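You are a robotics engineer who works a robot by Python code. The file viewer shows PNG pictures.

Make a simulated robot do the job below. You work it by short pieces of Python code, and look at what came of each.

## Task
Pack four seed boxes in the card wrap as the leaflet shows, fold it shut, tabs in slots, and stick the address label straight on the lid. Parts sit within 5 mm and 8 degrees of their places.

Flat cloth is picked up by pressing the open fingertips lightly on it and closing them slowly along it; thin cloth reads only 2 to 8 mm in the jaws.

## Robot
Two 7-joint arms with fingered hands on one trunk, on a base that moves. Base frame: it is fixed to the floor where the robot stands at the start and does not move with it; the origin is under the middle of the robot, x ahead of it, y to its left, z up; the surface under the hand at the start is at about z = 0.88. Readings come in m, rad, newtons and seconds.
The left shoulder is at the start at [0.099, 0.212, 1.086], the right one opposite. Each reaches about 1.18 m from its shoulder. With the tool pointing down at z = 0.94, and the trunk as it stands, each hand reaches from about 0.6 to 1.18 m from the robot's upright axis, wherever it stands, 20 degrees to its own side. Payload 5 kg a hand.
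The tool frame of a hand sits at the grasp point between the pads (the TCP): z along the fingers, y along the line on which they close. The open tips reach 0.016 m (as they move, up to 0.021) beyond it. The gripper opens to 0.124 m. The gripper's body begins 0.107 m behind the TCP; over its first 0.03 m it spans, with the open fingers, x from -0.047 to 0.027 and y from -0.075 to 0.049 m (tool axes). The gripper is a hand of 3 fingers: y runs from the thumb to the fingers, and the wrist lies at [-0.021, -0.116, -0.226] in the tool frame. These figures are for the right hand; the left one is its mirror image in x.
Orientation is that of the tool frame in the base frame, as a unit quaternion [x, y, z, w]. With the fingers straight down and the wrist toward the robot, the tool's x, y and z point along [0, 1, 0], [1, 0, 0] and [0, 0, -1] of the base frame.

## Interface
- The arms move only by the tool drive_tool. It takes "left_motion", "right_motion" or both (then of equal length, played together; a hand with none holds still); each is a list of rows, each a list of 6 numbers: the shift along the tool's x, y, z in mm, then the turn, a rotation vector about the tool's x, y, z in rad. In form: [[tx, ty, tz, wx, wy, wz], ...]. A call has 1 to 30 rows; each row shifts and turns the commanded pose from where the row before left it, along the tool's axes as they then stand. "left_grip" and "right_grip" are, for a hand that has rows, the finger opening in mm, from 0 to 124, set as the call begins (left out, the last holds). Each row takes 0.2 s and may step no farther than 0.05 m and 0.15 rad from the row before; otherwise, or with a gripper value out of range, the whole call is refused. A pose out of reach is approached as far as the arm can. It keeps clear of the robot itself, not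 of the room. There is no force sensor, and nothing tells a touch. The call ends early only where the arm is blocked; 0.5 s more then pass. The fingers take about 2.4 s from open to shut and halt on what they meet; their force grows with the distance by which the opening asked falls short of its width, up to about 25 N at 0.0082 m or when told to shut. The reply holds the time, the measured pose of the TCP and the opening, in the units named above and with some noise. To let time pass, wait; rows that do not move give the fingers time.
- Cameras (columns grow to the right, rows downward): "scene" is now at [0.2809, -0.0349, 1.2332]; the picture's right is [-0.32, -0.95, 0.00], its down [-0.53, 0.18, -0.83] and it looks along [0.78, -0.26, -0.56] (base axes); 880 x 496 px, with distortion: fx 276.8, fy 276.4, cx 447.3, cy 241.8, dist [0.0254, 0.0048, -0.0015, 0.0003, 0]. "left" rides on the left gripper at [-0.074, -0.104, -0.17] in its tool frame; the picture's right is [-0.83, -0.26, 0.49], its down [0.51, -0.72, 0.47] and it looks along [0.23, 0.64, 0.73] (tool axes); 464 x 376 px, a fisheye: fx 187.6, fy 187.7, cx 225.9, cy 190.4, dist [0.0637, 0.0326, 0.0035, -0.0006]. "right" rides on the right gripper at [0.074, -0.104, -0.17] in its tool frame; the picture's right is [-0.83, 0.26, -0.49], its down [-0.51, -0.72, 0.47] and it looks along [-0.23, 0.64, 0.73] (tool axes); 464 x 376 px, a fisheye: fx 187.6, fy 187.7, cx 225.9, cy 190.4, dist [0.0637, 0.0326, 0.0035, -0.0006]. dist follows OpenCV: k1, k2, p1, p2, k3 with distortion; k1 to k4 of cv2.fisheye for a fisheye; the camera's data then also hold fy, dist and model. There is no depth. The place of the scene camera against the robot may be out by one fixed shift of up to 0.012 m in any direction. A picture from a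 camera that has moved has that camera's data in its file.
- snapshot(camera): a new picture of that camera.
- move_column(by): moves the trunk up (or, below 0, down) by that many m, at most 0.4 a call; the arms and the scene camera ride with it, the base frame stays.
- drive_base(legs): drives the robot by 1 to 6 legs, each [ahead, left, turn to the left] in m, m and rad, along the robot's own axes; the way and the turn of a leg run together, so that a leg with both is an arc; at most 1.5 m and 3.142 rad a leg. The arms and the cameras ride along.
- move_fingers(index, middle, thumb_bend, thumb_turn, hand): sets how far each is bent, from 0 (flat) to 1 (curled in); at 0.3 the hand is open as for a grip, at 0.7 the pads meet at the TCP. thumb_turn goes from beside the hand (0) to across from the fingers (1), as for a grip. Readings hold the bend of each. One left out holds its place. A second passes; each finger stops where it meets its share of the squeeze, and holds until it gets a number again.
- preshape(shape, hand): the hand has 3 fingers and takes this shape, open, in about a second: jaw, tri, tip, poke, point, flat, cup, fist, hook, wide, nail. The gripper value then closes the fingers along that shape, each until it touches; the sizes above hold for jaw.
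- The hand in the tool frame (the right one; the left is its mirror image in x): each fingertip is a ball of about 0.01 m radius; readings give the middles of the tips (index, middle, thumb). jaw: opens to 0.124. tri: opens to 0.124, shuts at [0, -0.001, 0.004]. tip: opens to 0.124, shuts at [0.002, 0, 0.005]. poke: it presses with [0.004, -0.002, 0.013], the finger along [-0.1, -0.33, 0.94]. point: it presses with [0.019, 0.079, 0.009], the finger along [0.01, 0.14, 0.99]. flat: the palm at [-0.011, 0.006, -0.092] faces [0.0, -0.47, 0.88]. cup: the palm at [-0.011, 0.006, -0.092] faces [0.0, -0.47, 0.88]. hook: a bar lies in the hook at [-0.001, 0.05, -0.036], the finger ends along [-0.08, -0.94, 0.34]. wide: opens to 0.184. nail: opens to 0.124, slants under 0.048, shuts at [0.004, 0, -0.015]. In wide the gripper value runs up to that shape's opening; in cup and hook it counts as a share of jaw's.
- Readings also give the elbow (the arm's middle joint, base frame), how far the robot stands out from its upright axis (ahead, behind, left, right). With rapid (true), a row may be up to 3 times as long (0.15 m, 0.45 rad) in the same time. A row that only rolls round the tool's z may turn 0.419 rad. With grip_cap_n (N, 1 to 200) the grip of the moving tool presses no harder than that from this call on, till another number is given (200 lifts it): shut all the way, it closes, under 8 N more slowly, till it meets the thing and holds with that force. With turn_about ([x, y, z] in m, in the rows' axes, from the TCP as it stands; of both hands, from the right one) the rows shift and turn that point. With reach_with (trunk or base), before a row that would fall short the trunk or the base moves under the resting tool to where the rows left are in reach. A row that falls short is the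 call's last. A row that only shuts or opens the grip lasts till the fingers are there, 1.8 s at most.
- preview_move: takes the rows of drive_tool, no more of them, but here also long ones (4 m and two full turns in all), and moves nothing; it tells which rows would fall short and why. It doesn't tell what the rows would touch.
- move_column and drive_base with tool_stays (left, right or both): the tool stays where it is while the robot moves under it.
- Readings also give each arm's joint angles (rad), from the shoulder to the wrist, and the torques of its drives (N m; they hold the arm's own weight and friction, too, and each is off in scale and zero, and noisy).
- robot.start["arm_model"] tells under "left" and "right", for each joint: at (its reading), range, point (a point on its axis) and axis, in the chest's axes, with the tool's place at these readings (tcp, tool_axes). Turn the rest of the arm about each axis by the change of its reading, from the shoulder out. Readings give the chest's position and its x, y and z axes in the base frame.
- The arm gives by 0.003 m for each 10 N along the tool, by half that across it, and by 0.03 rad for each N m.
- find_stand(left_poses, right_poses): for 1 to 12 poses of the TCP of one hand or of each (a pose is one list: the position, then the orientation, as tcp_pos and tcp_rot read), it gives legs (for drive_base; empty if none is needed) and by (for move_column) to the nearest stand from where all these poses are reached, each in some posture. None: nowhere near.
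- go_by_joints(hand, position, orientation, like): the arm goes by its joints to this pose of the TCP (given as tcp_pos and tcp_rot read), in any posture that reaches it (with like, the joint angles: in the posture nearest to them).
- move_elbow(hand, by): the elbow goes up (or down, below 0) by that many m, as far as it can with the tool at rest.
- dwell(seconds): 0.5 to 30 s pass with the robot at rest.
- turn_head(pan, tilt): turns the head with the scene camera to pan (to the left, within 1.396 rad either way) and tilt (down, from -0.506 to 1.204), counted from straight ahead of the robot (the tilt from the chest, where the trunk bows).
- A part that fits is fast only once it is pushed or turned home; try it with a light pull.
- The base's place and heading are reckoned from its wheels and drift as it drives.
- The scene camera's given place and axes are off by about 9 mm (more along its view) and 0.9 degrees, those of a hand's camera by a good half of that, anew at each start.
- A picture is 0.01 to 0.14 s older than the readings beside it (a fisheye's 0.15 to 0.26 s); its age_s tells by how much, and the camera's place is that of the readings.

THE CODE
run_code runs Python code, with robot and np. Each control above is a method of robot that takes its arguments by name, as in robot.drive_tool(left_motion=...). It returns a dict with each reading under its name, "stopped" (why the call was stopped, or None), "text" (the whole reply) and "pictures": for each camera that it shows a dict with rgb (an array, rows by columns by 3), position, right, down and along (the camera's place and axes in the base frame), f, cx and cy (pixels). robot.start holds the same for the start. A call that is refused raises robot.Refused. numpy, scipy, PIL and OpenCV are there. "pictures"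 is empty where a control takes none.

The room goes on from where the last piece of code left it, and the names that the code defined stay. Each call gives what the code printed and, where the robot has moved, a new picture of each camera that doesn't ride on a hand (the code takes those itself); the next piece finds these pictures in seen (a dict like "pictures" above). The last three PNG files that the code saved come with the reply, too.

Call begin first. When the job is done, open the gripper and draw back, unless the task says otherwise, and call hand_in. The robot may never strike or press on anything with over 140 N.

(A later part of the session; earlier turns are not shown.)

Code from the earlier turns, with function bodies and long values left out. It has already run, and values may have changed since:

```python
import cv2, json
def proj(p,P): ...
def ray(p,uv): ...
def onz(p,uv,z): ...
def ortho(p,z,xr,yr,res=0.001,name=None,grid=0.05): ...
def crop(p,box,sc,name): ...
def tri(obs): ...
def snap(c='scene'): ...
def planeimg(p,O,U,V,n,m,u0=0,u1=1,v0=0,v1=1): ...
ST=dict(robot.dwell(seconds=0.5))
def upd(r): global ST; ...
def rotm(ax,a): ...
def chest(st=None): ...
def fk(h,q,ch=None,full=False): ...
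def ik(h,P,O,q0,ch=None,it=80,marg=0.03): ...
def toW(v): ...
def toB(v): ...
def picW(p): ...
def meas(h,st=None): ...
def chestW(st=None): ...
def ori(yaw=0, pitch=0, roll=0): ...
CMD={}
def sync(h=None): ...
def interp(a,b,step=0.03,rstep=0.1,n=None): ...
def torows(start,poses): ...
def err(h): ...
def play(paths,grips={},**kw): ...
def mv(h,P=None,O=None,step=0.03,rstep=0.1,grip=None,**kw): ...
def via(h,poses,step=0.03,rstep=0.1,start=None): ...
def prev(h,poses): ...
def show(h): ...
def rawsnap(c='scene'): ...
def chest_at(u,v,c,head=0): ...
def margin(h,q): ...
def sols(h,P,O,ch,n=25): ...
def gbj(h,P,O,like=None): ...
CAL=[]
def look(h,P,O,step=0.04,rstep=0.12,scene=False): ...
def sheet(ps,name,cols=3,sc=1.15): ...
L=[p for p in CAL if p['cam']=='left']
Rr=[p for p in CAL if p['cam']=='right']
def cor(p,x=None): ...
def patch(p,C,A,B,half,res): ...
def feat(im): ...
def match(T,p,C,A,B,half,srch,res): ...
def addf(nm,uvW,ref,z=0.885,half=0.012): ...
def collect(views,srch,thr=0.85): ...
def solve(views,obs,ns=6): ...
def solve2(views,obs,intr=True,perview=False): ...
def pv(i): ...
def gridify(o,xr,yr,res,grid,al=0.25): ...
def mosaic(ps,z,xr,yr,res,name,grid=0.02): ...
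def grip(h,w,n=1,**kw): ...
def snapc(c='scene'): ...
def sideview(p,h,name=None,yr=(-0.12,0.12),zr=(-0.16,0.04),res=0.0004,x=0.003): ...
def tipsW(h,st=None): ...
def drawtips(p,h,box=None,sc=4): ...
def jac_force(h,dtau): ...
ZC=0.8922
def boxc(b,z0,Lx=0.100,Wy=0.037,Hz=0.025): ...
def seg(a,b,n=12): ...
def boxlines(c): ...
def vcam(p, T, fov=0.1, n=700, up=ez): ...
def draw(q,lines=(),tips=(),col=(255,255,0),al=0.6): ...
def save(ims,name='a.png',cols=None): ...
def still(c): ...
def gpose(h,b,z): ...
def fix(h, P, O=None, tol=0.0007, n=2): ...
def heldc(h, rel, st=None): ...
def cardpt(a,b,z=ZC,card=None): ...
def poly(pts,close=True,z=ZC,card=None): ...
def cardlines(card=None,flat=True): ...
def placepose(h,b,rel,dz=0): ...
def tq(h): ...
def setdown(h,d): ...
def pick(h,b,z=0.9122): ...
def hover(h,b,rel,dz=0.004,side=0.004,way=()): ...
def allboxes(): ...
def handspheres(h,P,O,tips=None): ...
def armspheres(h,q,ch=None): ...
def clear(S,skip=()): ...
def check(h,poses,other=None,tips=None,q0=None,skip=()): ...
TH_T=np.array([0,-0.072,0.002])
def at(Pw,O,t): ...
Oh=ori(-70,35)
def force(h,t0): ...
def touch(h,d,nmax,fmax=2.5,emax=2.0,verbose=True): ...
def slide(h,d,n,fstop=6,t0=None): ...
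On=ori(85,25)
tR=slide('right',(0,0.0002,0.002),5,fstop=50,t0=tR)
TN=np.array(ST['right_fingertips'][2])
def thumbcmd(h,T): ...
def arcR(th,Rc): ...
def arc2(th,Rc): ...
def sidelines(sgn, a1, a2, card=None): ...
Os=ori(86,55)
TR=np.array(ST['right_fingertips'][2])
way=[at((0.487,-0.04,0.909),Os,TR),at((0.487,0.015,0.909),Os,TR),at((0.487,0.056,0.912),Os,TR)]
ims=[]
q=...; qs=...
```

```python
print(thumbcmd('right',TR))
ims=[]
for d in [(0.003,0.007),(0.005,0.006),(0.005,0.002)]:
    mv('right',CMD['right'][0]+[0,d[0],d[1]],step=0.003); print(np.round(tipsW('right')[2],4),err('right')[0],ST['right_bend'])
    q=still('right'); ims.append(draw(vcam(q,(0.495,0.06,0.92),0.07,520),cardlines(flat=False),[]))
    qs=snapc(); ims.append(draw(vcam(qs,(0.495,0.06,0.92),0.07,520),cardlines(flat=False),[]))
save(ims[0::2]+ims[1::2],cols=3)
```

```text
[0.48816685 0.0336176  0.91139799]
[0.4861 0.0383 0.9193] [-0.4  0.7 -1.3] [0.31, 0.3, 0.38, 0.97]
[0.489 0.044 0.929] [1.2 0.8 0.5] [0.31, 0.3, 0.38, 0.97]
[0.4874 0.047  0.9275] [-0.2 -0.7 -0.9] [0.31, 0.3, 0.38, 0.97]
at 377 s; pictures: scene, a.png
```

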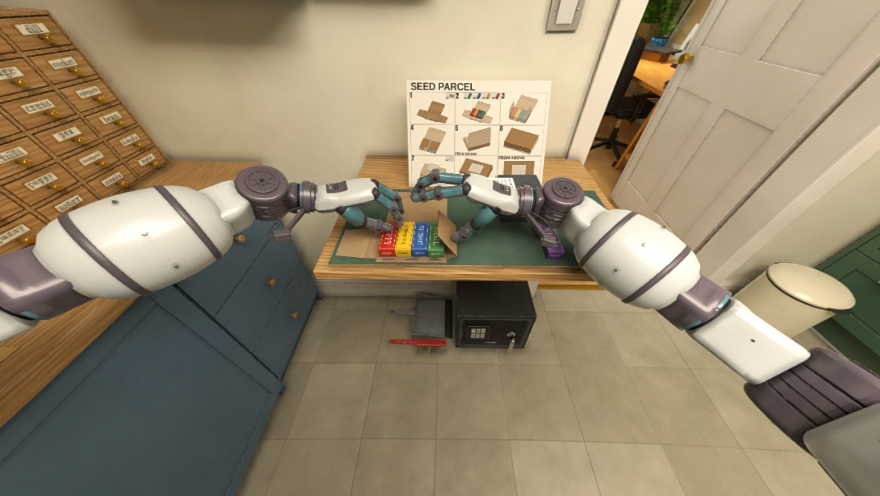

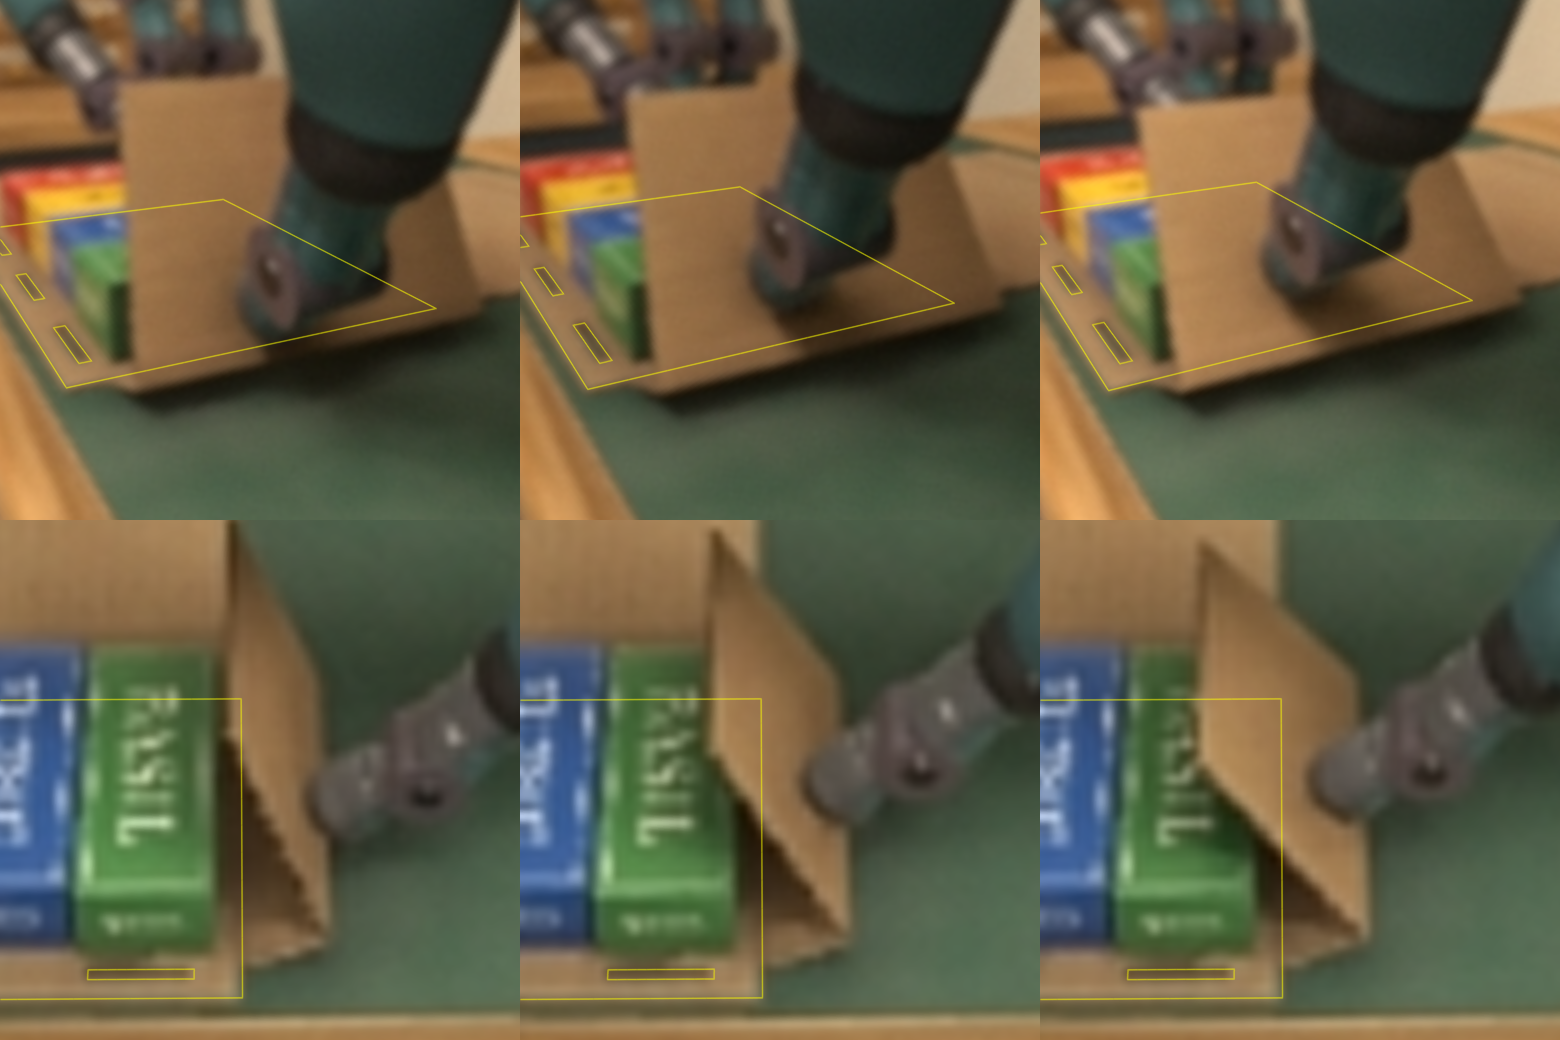

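```python
def views(h,T,fov=0.06,n=520,lines=()):
    q=still(h); qs=snapc()
    return [draw(vcam(x,T,fov,n),lines,[]) for x in (q,qs)]
def tmove(h,T,P,step=0.004,O=None):
    O=CMD[h][1] if O is None else O
    mv(h,*at(P,O,T),step=step); print(np.round(P,4),'tip',np.round(tipsW(h)[2],4),err(h)[0],ST[h+'_bend'])
ims=[]
tmove('right',TR,(0.488,0.018,0.912)); tmove('right',TR,(0.488,0.018,0.9062)); ims+=views('right',(0.49,0.05,0.91))
tmove('right',TR,(0.488,0.030,0.9062)); ims+=views('right',(0.49,0.05,0.91))
tmove('right',TR,(0.488,0.036,0.9062),0.003); ims+=views('right',(0.49,0.05,0.91))
save(ims[0::2]+ims[1::2],cols=3)
```

```text
[0.488 0.018 0.912] tip [0.4876 0.0177 0.9121] [-0.3  0.8  0.8] [0.31, 0.3, 0.21, 0.97]
[0.488  0.018  0.9062] tip [0.4878 0.0175 0.9069] [ 0.1 -0.2  0.9] [0.31, 0.3, 0.21, 0.97]
[0.488  0.03   0.9062] tip [0.4858 0.0299 0.9066] [-0.6  1.6  1. ] [0.31, 0.3, 0.2, 0.97]
[0.488  0.036  0.9062] tip [0.4882 0.0333 0.904 ] [ 0.8 -0.  -0.6] [0.31, 0.3, 0.09, 0.97]
at 385 s; pictures: scene, a.png
```

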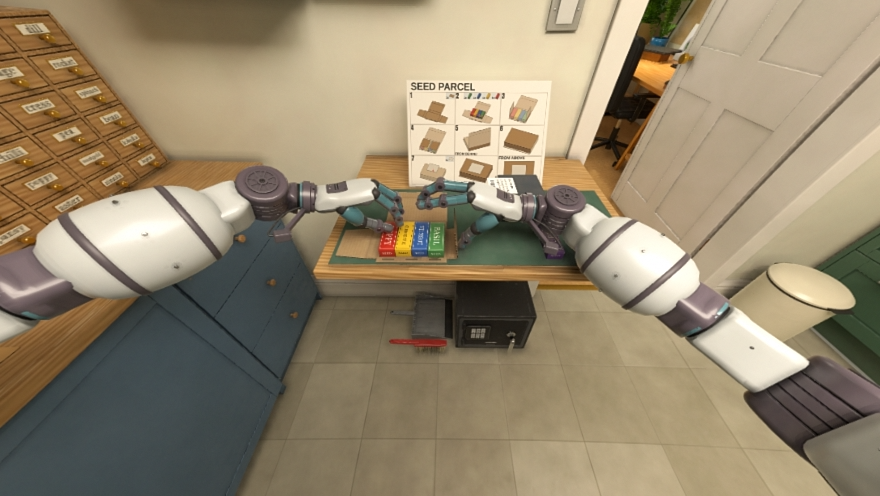

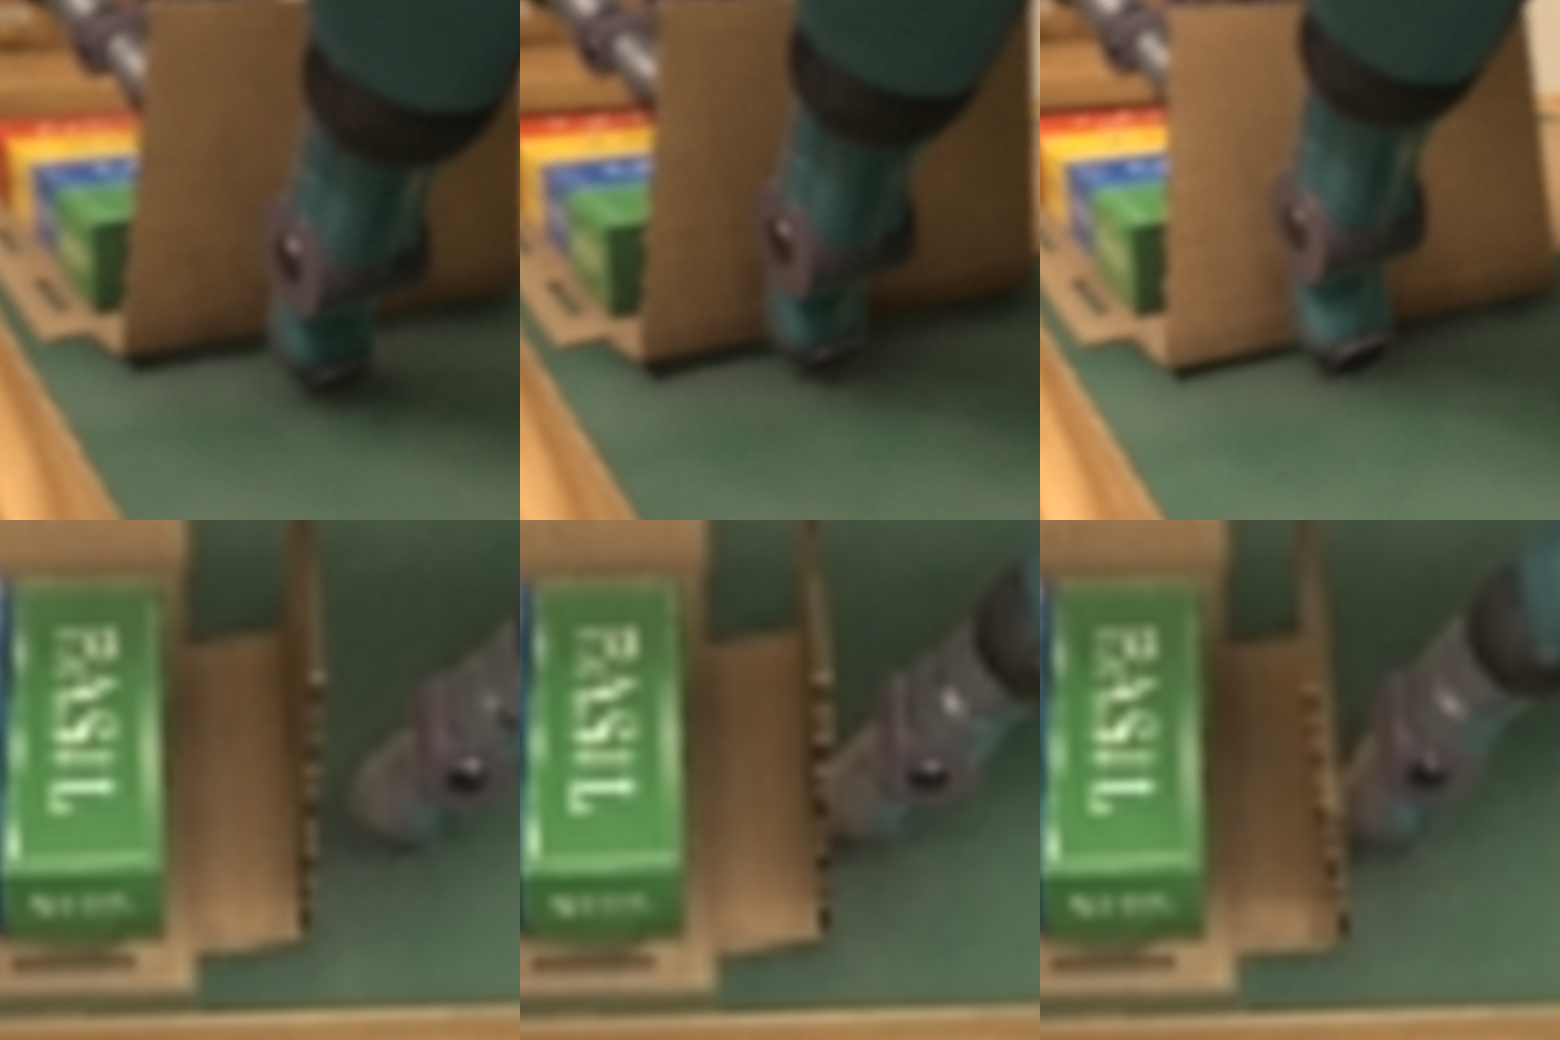

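```python
ims=[]
tmove('right',TR,(0.488,0.038,0.912),0.002); ims+=views('right',(0.49,0.05,0.91))
tmove('right',TR,(0.488,0.0415,0.918),0.002); ims+=views('right',(0.49,0.05,0.91))
tmove('right',TR,(0.488,0.046,0.922),0.002); ims+=views('right',(0.49,0.05,0.91))
save(ims[0::2]+ims[1::2],cols=3)
```

```text
[0.488 0.038 0.912] tip [0.4898 0.0298 0.9072] [ 1.  -0.2 -1.5] [0.31, 0.3, 0.0, 0.97]
[0.488  0.0415 0.918 ] tip [0.4887 0.036  0.9136] [0.5 2.4 0. ] [0.31, 0.3, 0.1, 0.97]
[0.488 0.046 0.922] tip [0.4891 0.0374 0.917 ] [ 1.  -0.7 -0.7] [0.31, 0.3, 0.1, 0.97]
at 391 s; pictures: scene, a.png
```

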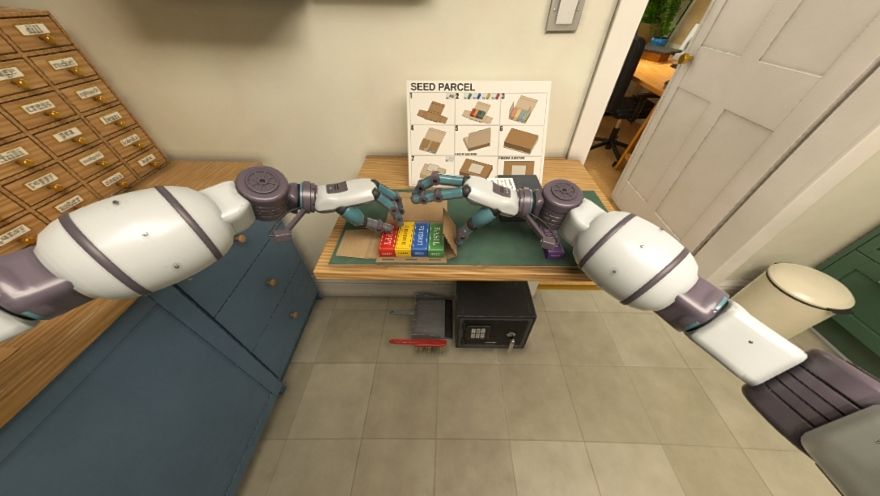

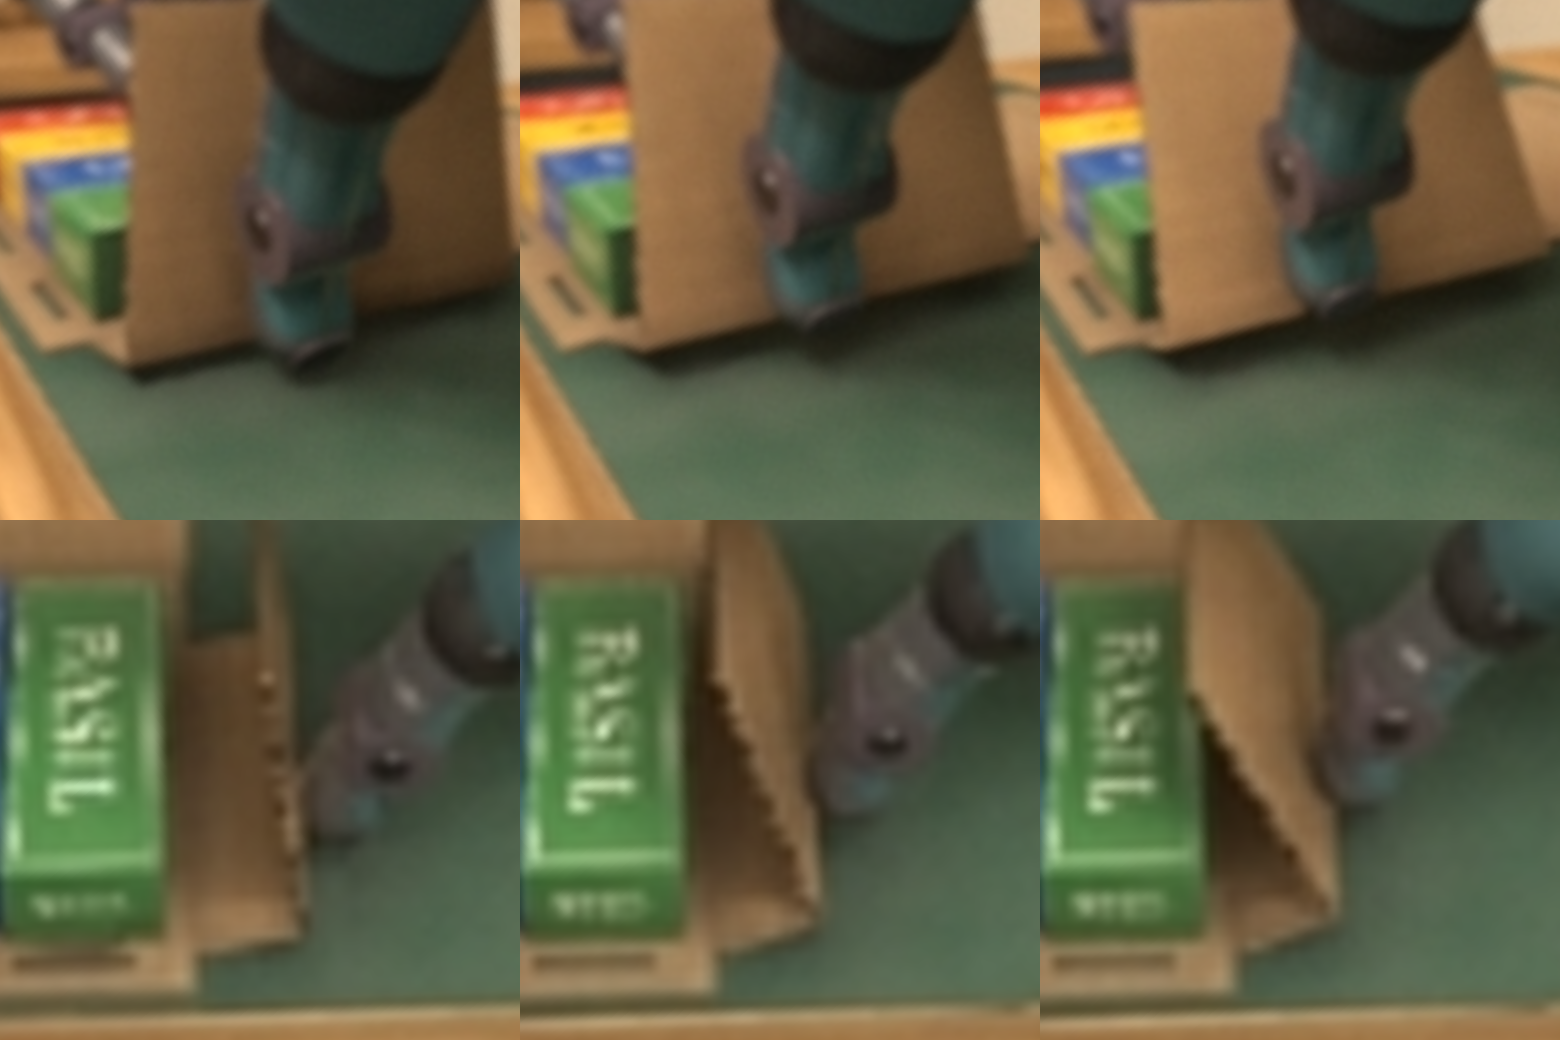

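```python
ims=[]
tmove('right',TR,(0.488,0.052,0.9245),0.002); ims+=views('right',(0.49,0.06,0.91))
tmove('right',TR,(0.488,0.058,0.9245),0.002); ims+=views('right',(0.49,0.06,0.91))
tmove('right',TR,(0.488,0.063,0.923),0.002); ims+=views('right',(0.49,0.06,0.91))
save(ims[0::2]+ims[1::2],cols=3)
```

```text
[0.488  0.052  0.9245] tip [0.4878 0.0439 0.9209] [-0.3  0.   0.6] [0.31, 0.3, 0.1, 0.97]
[0.488  0.058  0.9245] tip [0.4879 0.0488 0.9202] [-0.4  0.1  0.2] [0.31, 0.3, 0.1, 0.97]
[0.488 0.063 0.923] tip [0.4893 0.0495 0.9209] [ 1.4 -2.6  2.1] [0.31, 0.3, 0.1, 0.97]
at 395 s; pictures: scene, a.png
```

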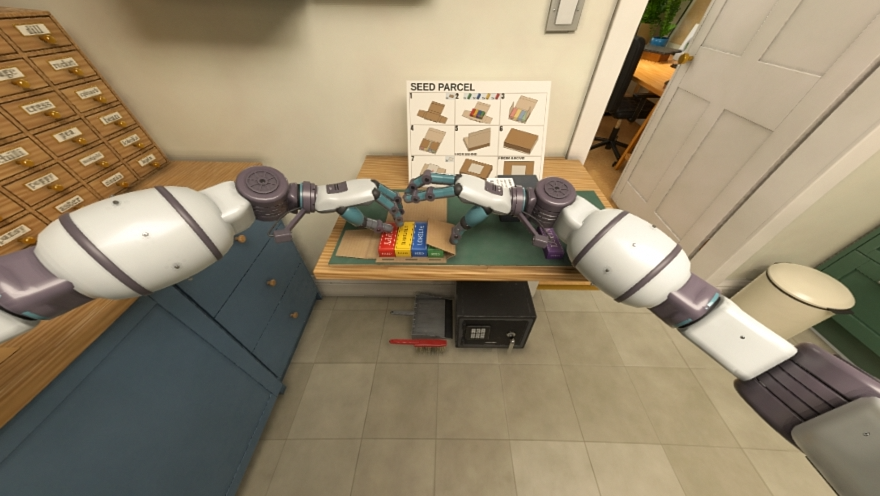

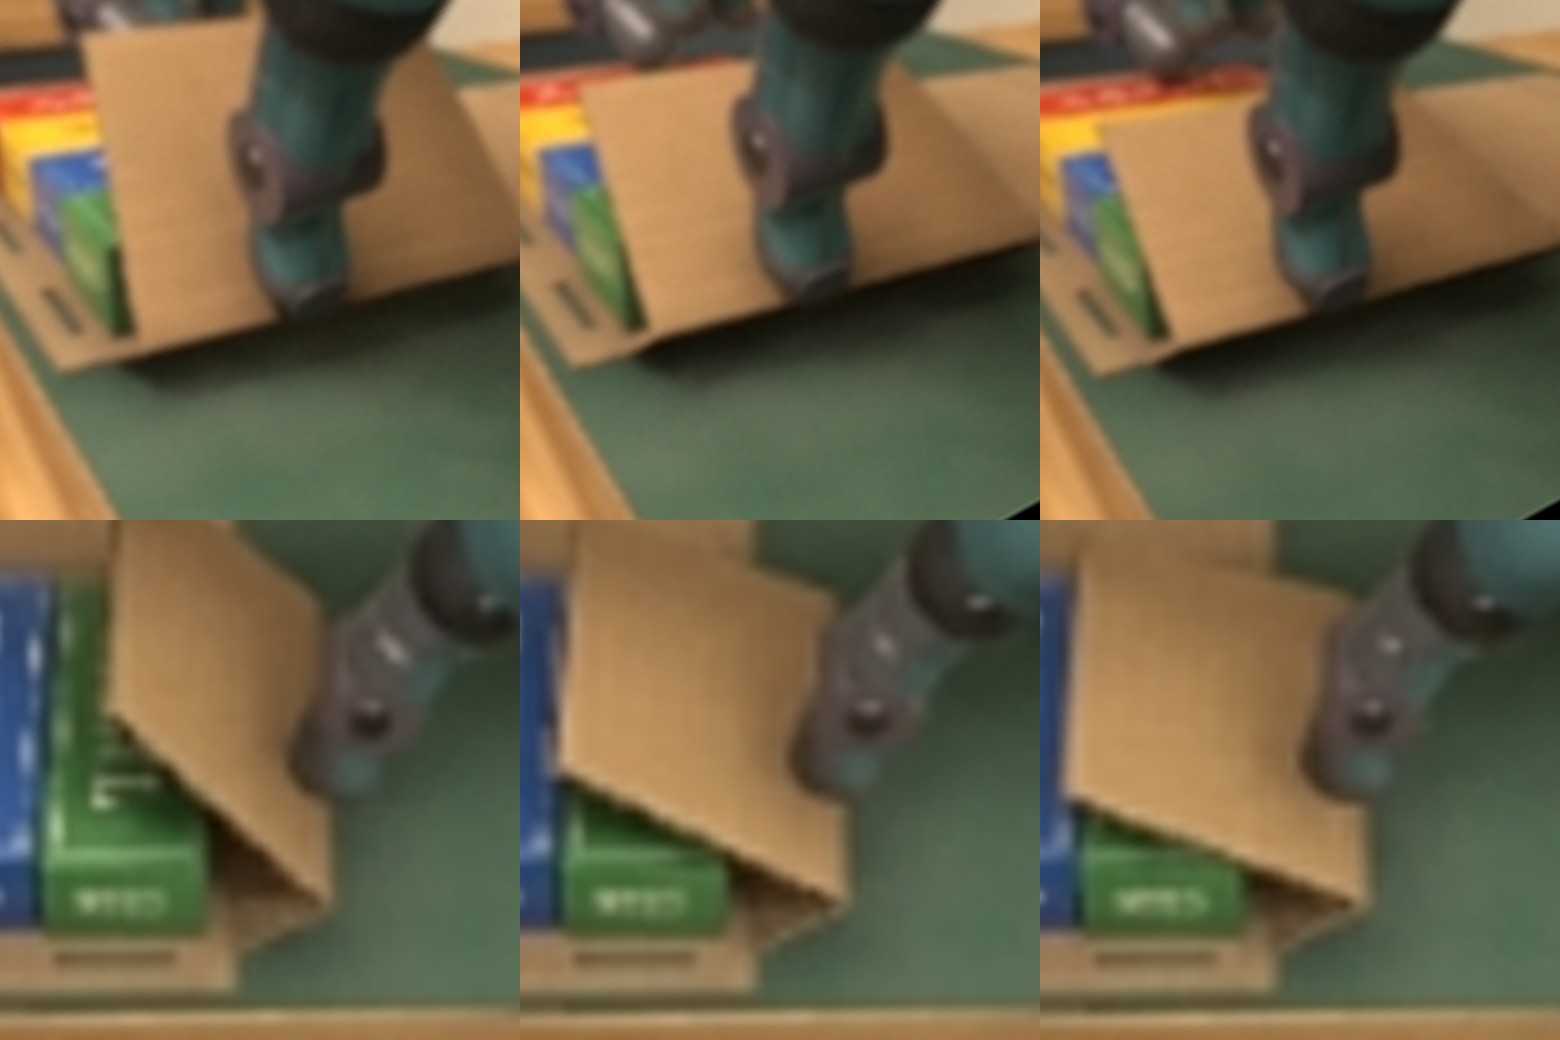

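```python
mv('left',CMD['left'][0]+[0,0.003,0.02],step=0.008); mv('left',CMD['left'][0]+[0,0.11,0.03],step=0.025)
ims=[]
tmove('right',TR,(0.49,0.072,0.932),0.003); tmove('right',TR,(0.492,0.087,0.939),0.003); ims+=views('right',(0.49,0.08,0.915))
tmove('right',TR,(0.494,0.102,0.940),0.003); ims+=views('right',(0.49,0.08,0.915))
tmove('right',TR,(0.496,0.114,0.937),0.003); ims+=views('right',(0.49,0.08,0.915))
save(ims[0::2]+ims[1::2],cols=3)
```

```text
[0.49  0.072 0.932] tip [0.4894 0.0661 0.9264] [ 1.   0.6 -0.6] [0.31, 0.3, 0.19, 0.97]
[0.492 0.087 0.939] tip [0.4923 0.0807 0.935 ] [ 0.7  1.7 -0.7] [0.31, 0.3, 0.15, 0.97]
[0.494 0.102 0.94 ] tip [0.4952 0.0937 0.9358] [ 1.1 -0.4 -1.9] [0.31, 0.3, 0.18, 0.97]
[0.496 0.114 0.937] tip [0.4958 0.1062 0.9347] [1.2 0.3 1. ] [0.31, 0.3, 0.14, 0.97]
at 405 s; pictures: scene, a.png
```

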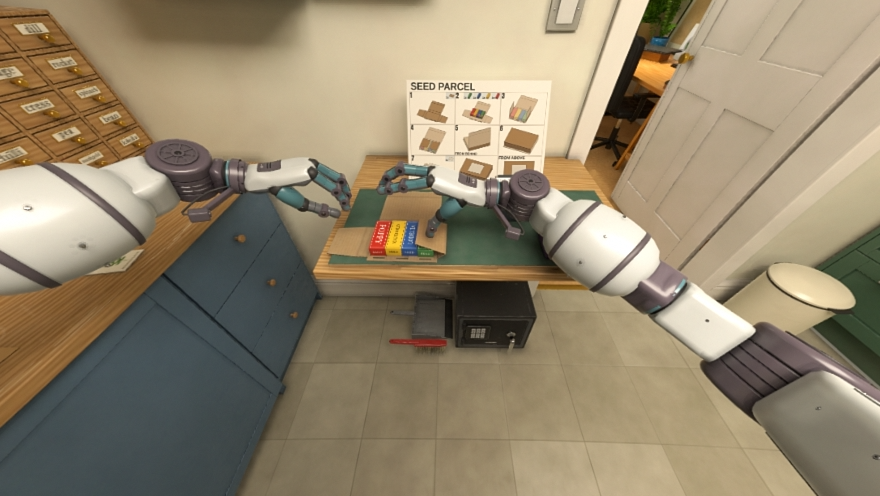

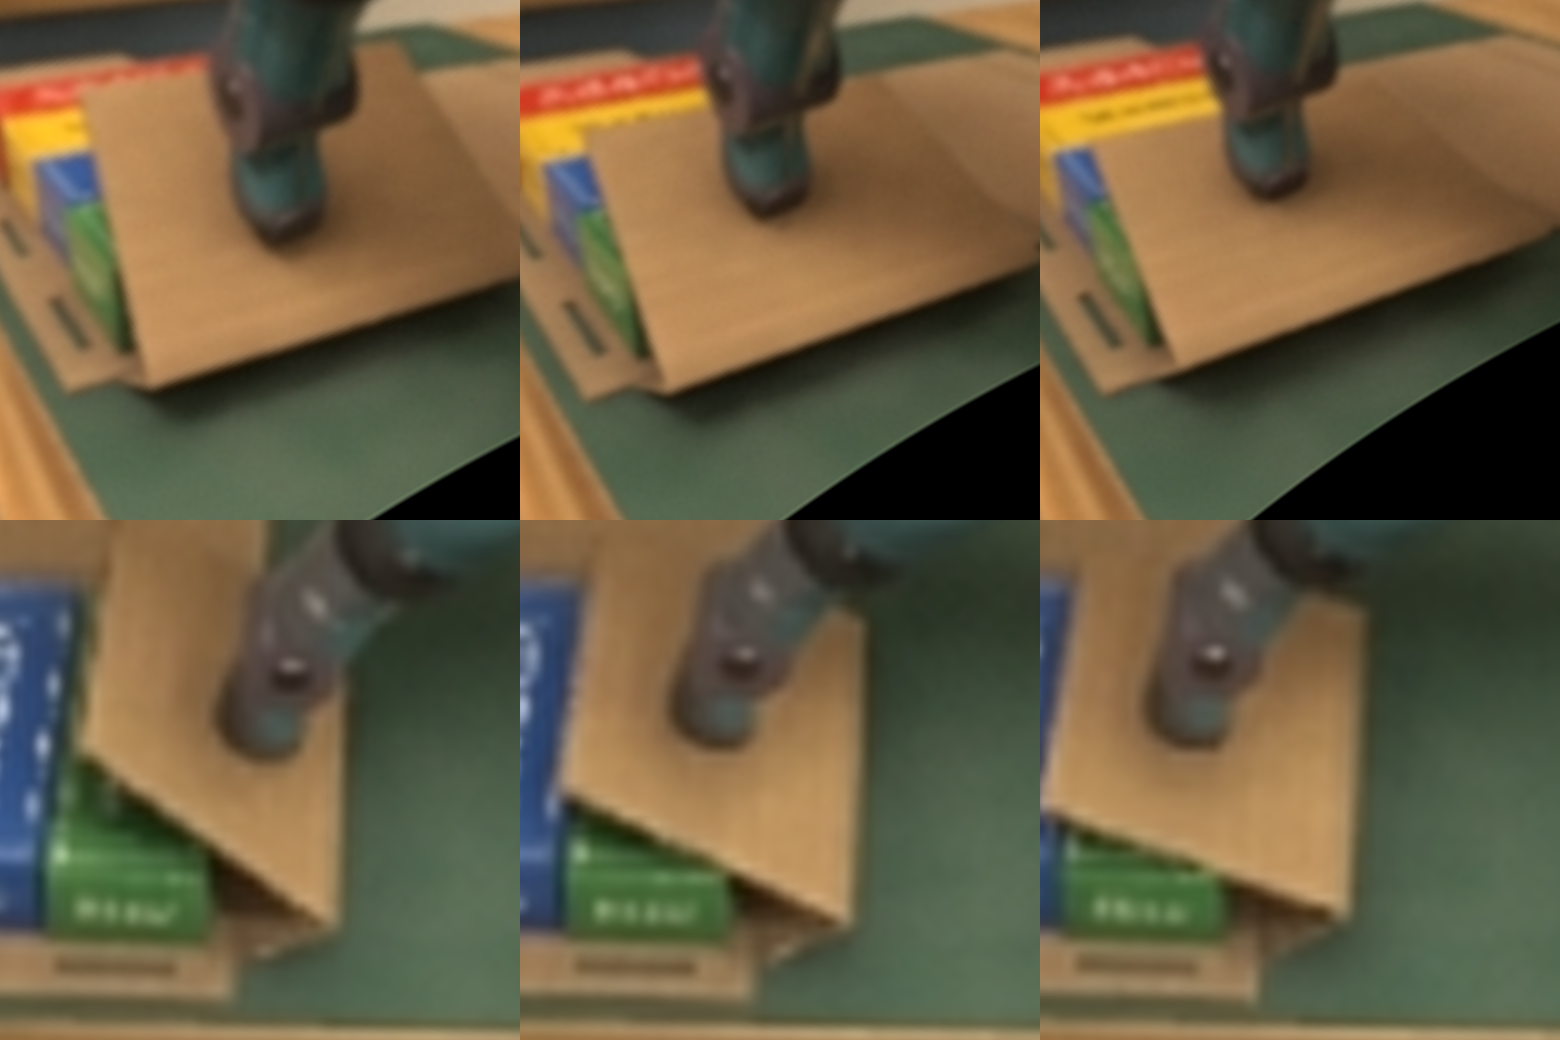

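```python
from scipy.optimize import minimize
CARD0=[0.5075,0.1458,-0.3]
def redness(im):
    im=im.astype(np.float32); return (im[...,0]-im[...,1])/(im[...,0]+im[...,1]+20)
def cardmodel(parts):
    # sample points (a,b) in card axes and wanted value (1 card, 0 mat)
    pts=[]
    def edge(p,q,nrm,n=25):
        for t in np.linspace(0.08,0.92,n):
            c=np.array(p)*(1-t)+np.array(q)*t; pts.append([*c,*nrm])
    if 'front' in parts:
        edge((-0.0655,-0.0807),(-0.0655,0.0807),(-1,0),30)
        for s_ in(1,-1): edge((-0.065,s_*0.0807),(-0.056,s_*0.0807),(0,s_),5)
    if 'lid' in parts:
        for s_ in(1,-1): edge((0.10,s_*0.081),(0.221,s_*0.081),(0,s_))
        edge((0.2215,-0.08),(0.2215,0.08),(1,0))
    if 'lflap' in parts:
        edge((-0.047,0.179),(0.044,0.179),(0,1)); edge((-0.055,0.107),(-0.047,0.179),(-1,0.11)); edge((0.052,0.107),(0.044,0.179),(1,0.11))
    return np.array(pts)
def samp(img,uv): return cv2.remap(img,uv[:,:1].astype(np.float32),uv[:,1:].astype(np.float32),cv2.INTER_LINEAR)[:,0]
def cardpts(ab,card,z=ZC):
    t=np.radians(card[2]); return np.c_[card[0]+ab[:,0]*np.cos(t)-ab[:,1]*np.sin(t),card[1]+ab[:,0]*np.sin(t)+ab[:,1]*np.cos(t),np.full(len(ab),z)]
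def fitcard(ps,c0,parts=('front','lid'),wide=True):
    M=cardmodel(parts); imgs=[redness(p['rgb']) for p in ps]; gs=[np.log(p['rgb'].astype(np.float32).mean(2)+10) for p in ps]
    sl=np.array([[-0.057,b+t] for b in(-0.054,0,0.054) for t in np.linspace(-0.012,0.012,7)])
    se=np.array([[-0.057,b+t] for b in(-0.054,0,0.054) for t in (-0.0165,0.0165)]); si=np.array([[-0.057,b+t] for b in(-0.054,0,0.054) for t in (-0.0115,0.0115)])
    def score(c,d):
        sc=0
        for p,im,g in zip(ps,imgs,gs):
            a=samp(im,proj(p,cardpts(M[:,:2]-d*M[:,2:],c))); b=samp(im,proj(p,cardpts(M[:,:2]+d*M[:,2:],c)))
            sc+=np.clip(a-b,-0.05,0.25).sum()
            if 'front' in parts:
                sc+=0.5*np.clip(samp(g,proj(p,cardpts(sl+[-0.004,0],c)))-samp(g,proj(p,cardpts(sl,c))),-0.1,0.6).sum()
                sc+=0.7*np.clip(samp(g,proj(p,cardpts(se,c)))-samp(g,proj(p,cardpts(si,c))),-0.1,0.6).sum()
        return sc
    c=np.array(c0,float)
    if wide:
        best=max(((score(c+[a,b,y],0.003),a,b,y) for a in np.arange(-0.012,0.0121,0.003) for b in np.arange(-0.015,0.0151,0.003) for y in np.arange(-6,6.1,1.5)))
        c=c+best[1:]
    o=minimize(lambda x:-score(c+x*[0.001,0.001,0.5],0.0017),np.zeros(3),method='Nelder-Mead',options=dict(initial_simplex=np.r_[np.zeros((1,3)),np.eye(3)*1.5],xatol=0.02,fatol=1e-3))
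    return [round(float(v),4) for v in c+o.x*[0.001,0.001,0.5]]
qs=snapc(); ql=snapc('left')
print('check on start pictures',fitcard([cor(CAL[1])],CARD0),fitcard([cor(L[1])],CARD0),fitcard([cor(Rr[6])],CARD0))
CARD=fitcard([qs],[0.505,0.17,-2],('front','lflap')); print(CARD)
def boxtops(card=None): 
    c=card or CARD
    return sum([boxlines(boxc([*cardpt(0,b,card=c)[:2],c[2]],ZC))[:4] for b in (0.0563,0.0188,-0.0188,-0.0563)],[])
save([draw(vcam(x,cardpt(0.02,0.03,0.9),0.17),cardlines()+boxtops(),[]) for x in (qs,ql)])
```

```text
check on start pictures [0.5078, 0.1455, 0.1781] [0.5079, 0.1462, -0.2133] [0.5068, 0.1459, -0.2073]
[0.51, 0.1679, -1.4764]
at 405 s; pictures: a.png
```

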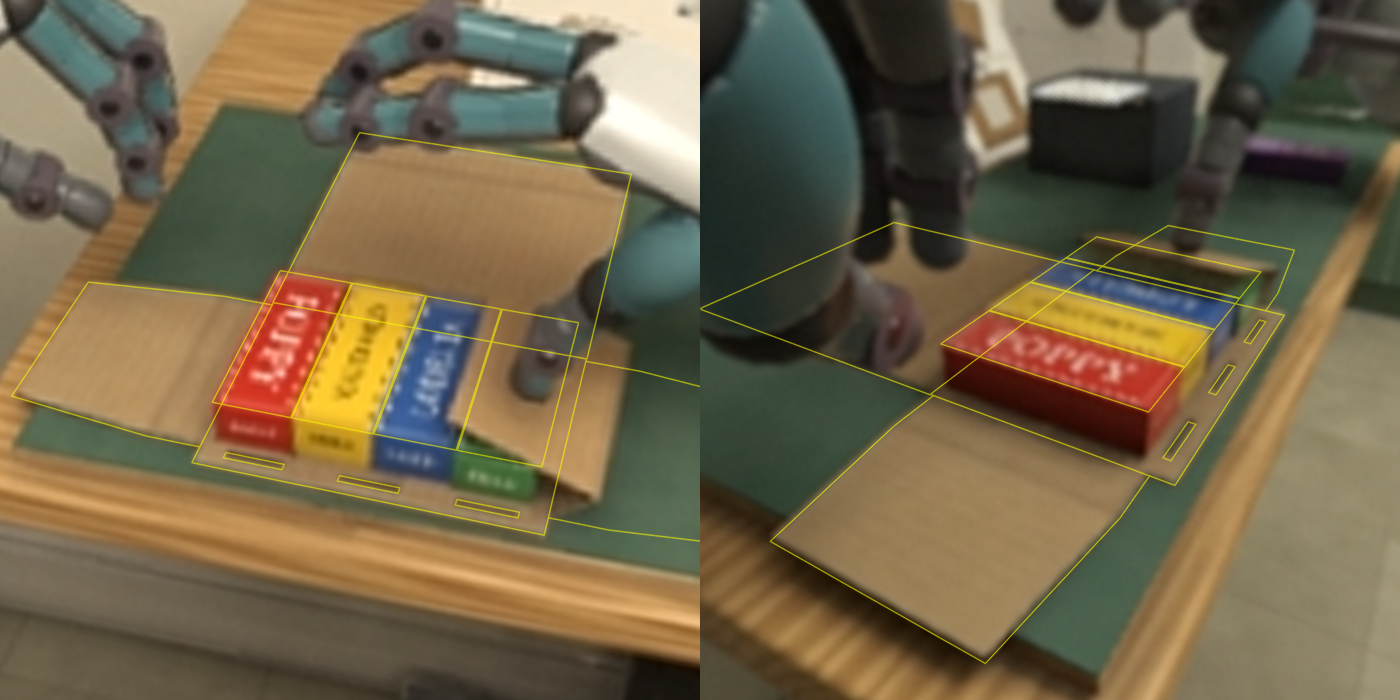

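```python
TL=np.array([0,-0.0144,0.0036])
way=[at((0.515,0.297,0.94),Oh,TL),at((0.515,0.297,0.914),Oh,TL)]
check('left',via('left',way))
play({'left':via('left',way,0.015)})
touch('left',(0,0,-0.0015),12,fmax=5,emax=2.5)
ims=[]
tmove('right',TR,(0.499,0.126,0.938),0.003); ims+=views('right',cardpt(-0.02,-0.06,0.915))
tmove('right',TR,(0.501,0.138,0.937),0.003); ims+=views('right',cardpt(-0.02,-0.06,0.915))
tmove('right',TR,(0.502,0.148,0.9355),0.003); ims+=views('right',cardpt(-0.02,-0.06,0.915))
save(ims[0::2]+ims[1::2],cols=3)
```

```text
left ikerr 0.0000 margin 0.42 {'table': 0.012, 'pack': 0.037, 'arm_counter': 0.06, 'other': 0.057} q [ 1.4   1.07 -1.06  1.63  2.44 -0.75 -1.32]
[0.5132 0.2997 0.9079] e [ 0.3  0.7 -1.1] F [-0.1 -0.6 -1.2] [0.67, 0.67, 0.67, 1.0]
[0.5118 0.2982 0.9072] e [-1.1 -0.8 -0.3] F [ 0.2 -0.5 -0.9] [0.67, 0.67, 0.67, 1.0]
[0.5121 0.2986 0.9061] e [-0.8 -0.3  0.1] F [ 0.6 -0.8 -0. ] [0.67, 0.67, 0.67, 1.0]
[0.5128 0.3008 0.907 ] e [0.2 1.7 1.1] F [0.5 0.2 1.5] [0.67, 0.67, 0.67, 1.0]
[0.5122 0.2985 0.9078] e [-0.9  0.8  2.3] F [ 0.6 -0.   3.1] [0.67, 0.67, 0.66, 1.0]
[0.5125 0.2987 0.9076] e [-0.7  1.   3.6] F [0.1 0.1 5. ] [0.67, 0.67, 0.66, 1.0]
[0.499 0.126 0.938] tip [0.4979 0.1177 0.9349] [ 0.9 -0.2  0.5] [0.31, 0.3, 0.18, 0.97]
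[0.501 0.138 0.937] tip [0.4996 0.1289 0.935 ] [-0.4 -0.6  1.8] [0.31, 0.3, 0.12, 0.97]
[0.502  0.148  0.9355] tip [0.5019 0.1379 0.937 ] [-0.6 -1.   3.7] [0.31, 0.3, 0.13, 0.97]
at 416 s; pictures: scene, a.png
```

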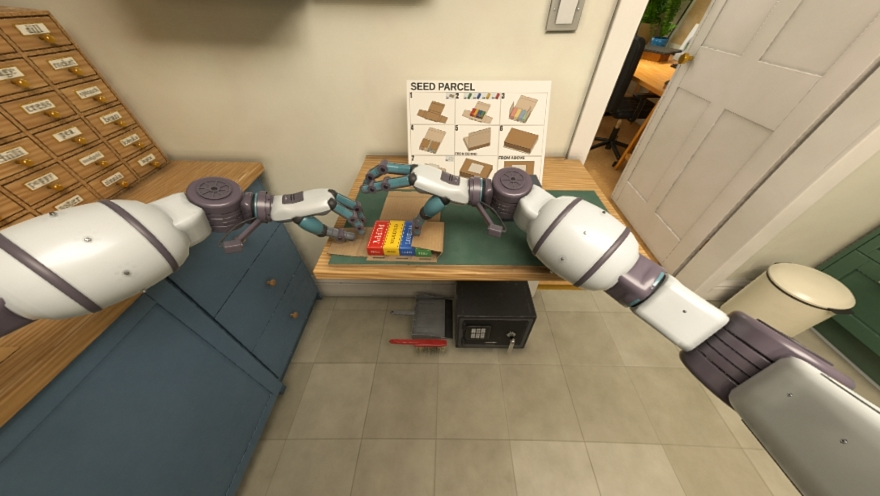

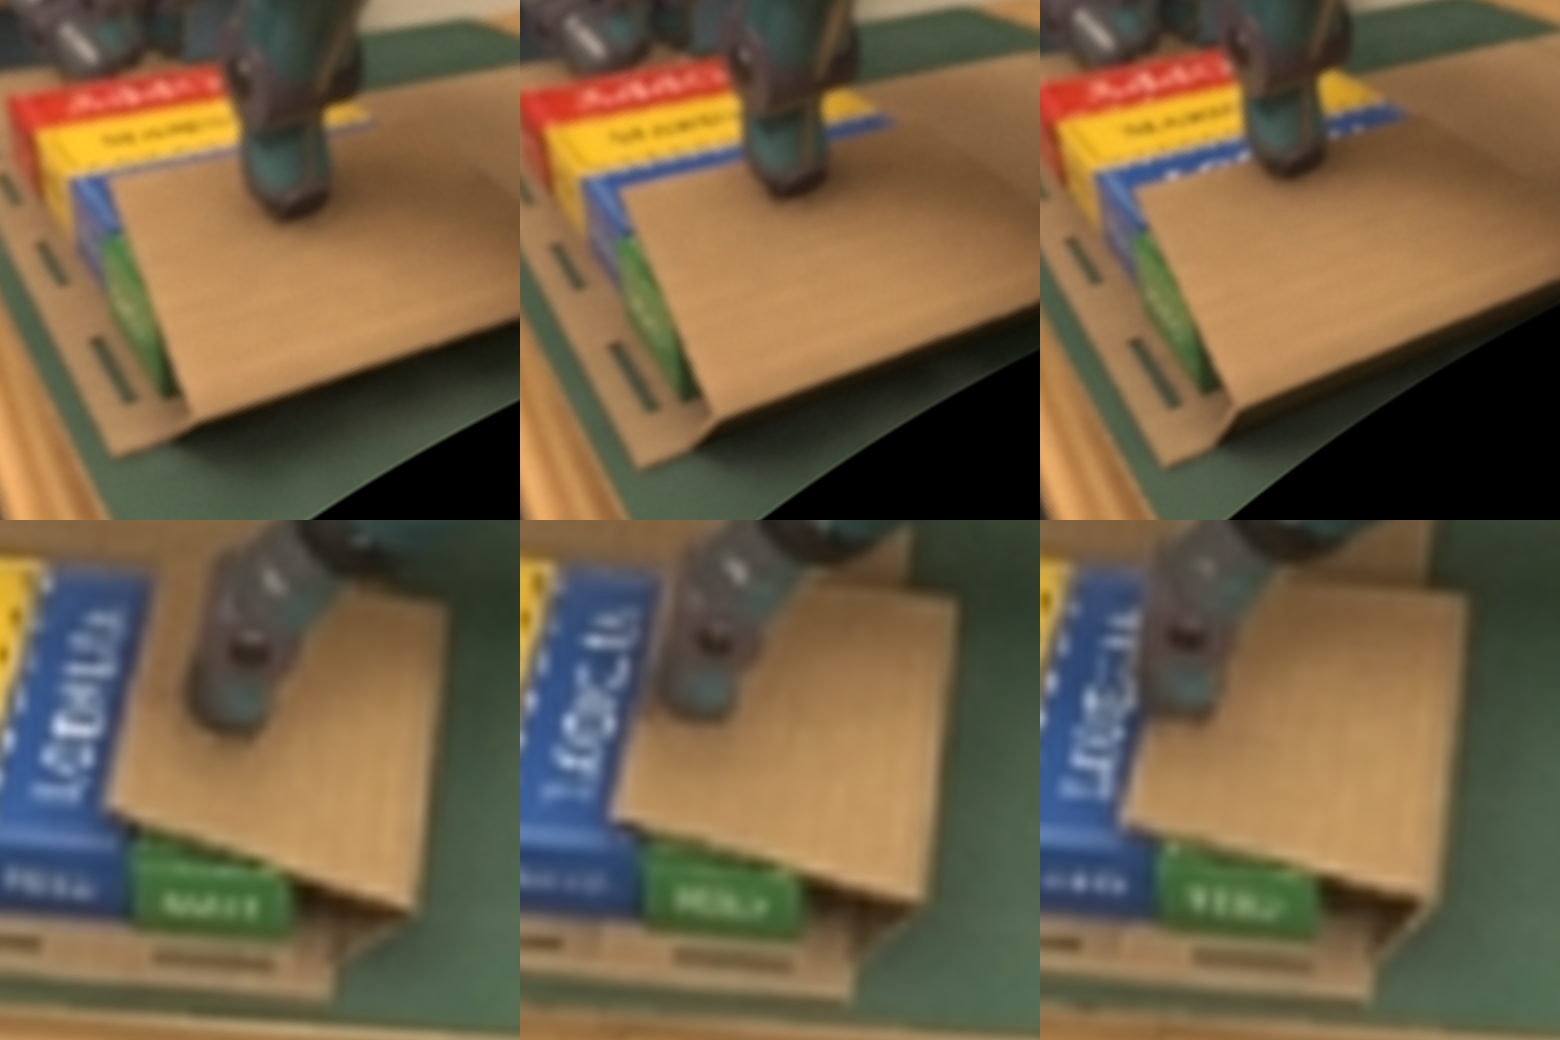

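```python
tmove('right',TR,(0.502,0.14,0.945),0.004); tmove('right',TR,(0.502,0.105,0.965),0.008); tmove('right',TR,(0.502,0.05,0.975),0.012); tmove('right',TR,(0.502,0.01,0.96),0.015)
grip('right',100); grip('right',124); print(ST['right_bend'])
qs=still('scene'); qr=snapc('right'); ql=snapc('left')
CARD=fitcard([qs],CARD,('front','lid')); print(CARD)
save([draw(vcam(x,cardpt(0,-0.03,0.92),0.11),cardlines(flat=False)+boxtops()+sidelines(-1,40,135),[]) for x in (qs,qr)])
```

```text
[0.502 0.14  0.945] tip [0.4995 0.1362 0.9403] [-0.2  1.7 -1.3] [0.31, 0.3, 0.19, 0.97]
[0.502 0.105 0.965] tip [0.5024 0.1052 0.9637] [ 0.6  0.3 -1.4] [0.31, 0.3, 0.34, 0.97]
[0.502 0.05  0.975] tip [0.502  0.0507 0.9764] [0.2 0.8 1.3] [0.31, 0.3, 0.34, 0.97]
[0.502 0.01  0.96 ] tip [0.5007 0.011  0.9591] [-1.1  1.1 -1. ] [0.31, 0.3, 0.34, 0.97]
[0.3, 0.3, 0.33, 0.97]
[0.5102, 0.168, -1.9215]
at 428 s; pictures: scene, a.png
```

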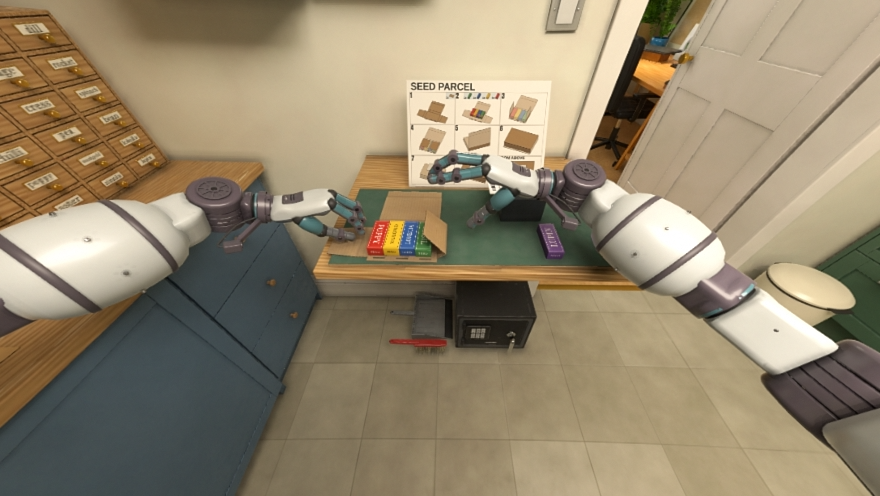

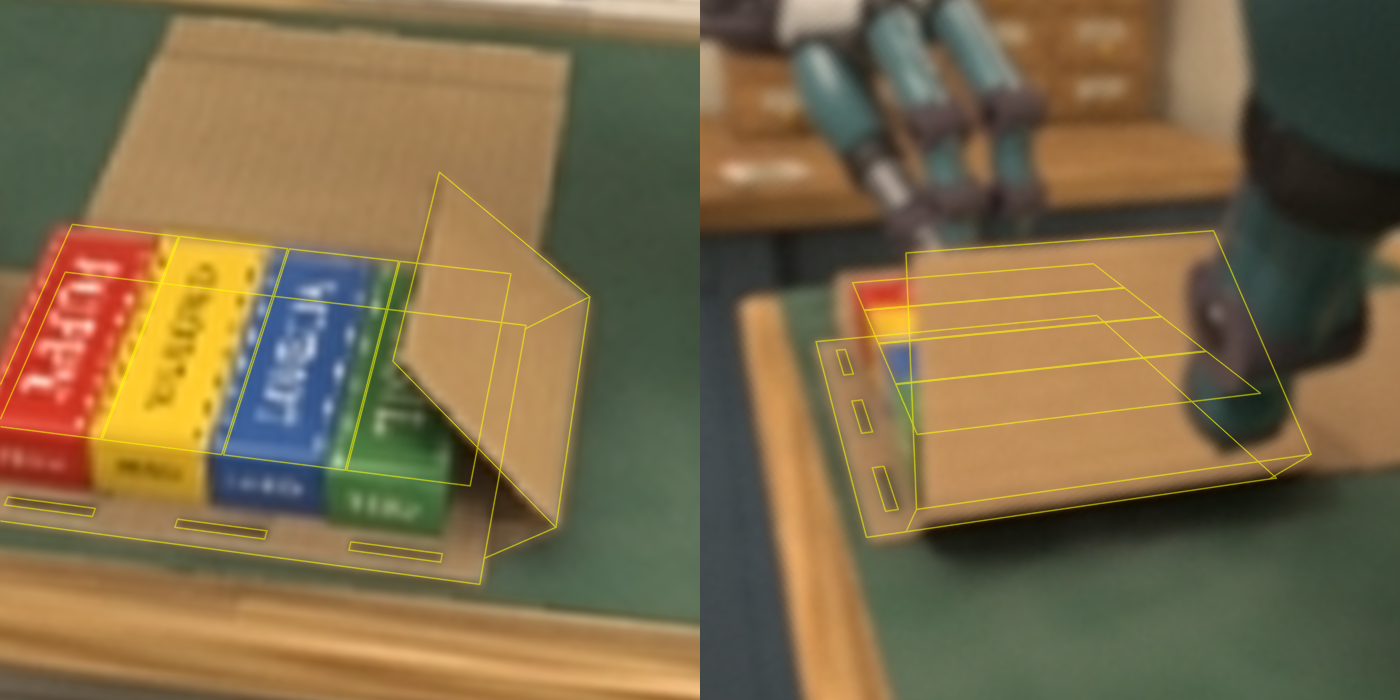

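```python
TR=np.array(ST['right_fingertips'][2]); Os=ori(85,50)
way=[at((0.50,0.03,0.93),Os,TR),at((0.50,0.035,0.907),Os,TR),at((0.50,0.065,0.908),Os,TR),at((0.50,0.092,0.912),Os,TR)]
check('right',via('right',way,0.01))
play({'right':via('right',way[:2],0.008,0.05)})
ims=[]; T=cardpt(-0.03,-0.075,0.91)
tmove('right',TR,(0.50,0.060,0.9075),0.003); ims+=views('right',T)
tmove('right',TR,(0.50,0.072,0.9095),0.003); ims+=views('right',T)
tmove('right',TR,(0.50,0.081,0.9115),0.003); ims+=views('right',T)
save(ims[0::2]+ims[1::2],cols=3)
```

```text
right ikerr 0.0001 margin 0.43 {'table': 0.007, 'disp': 0.048, 'lupin': 0.054, 'pack': -0.011, 'arm_table': 0.033, 'arm_disp': 0.045, 'arm_lupin': 0.024} q [ 1.33  0.61 -0.93  1.6   2.3  -0.76 -1.27]
[0.5    0.06   0.9075] tip [0.5008 0.0597 0.9067] [ 0.3  0.8 -1.2] [0.3, 0.3, 0.28, 0.97]
[0.5    0.072  0.9095] tip [0.5028 0.0731 0.9092] [ 2.2  1.5 -1.1] [0.3, 0.3, 0.34, 0.97]
[0.5    0.081  0.9115] tip [0.5013 0.0815 0.9138] [ 0.3 -1.  -0.9] [0.3, 0.3, 0.37, 0.97]
at 438 s; pictures: scene, a.png
```

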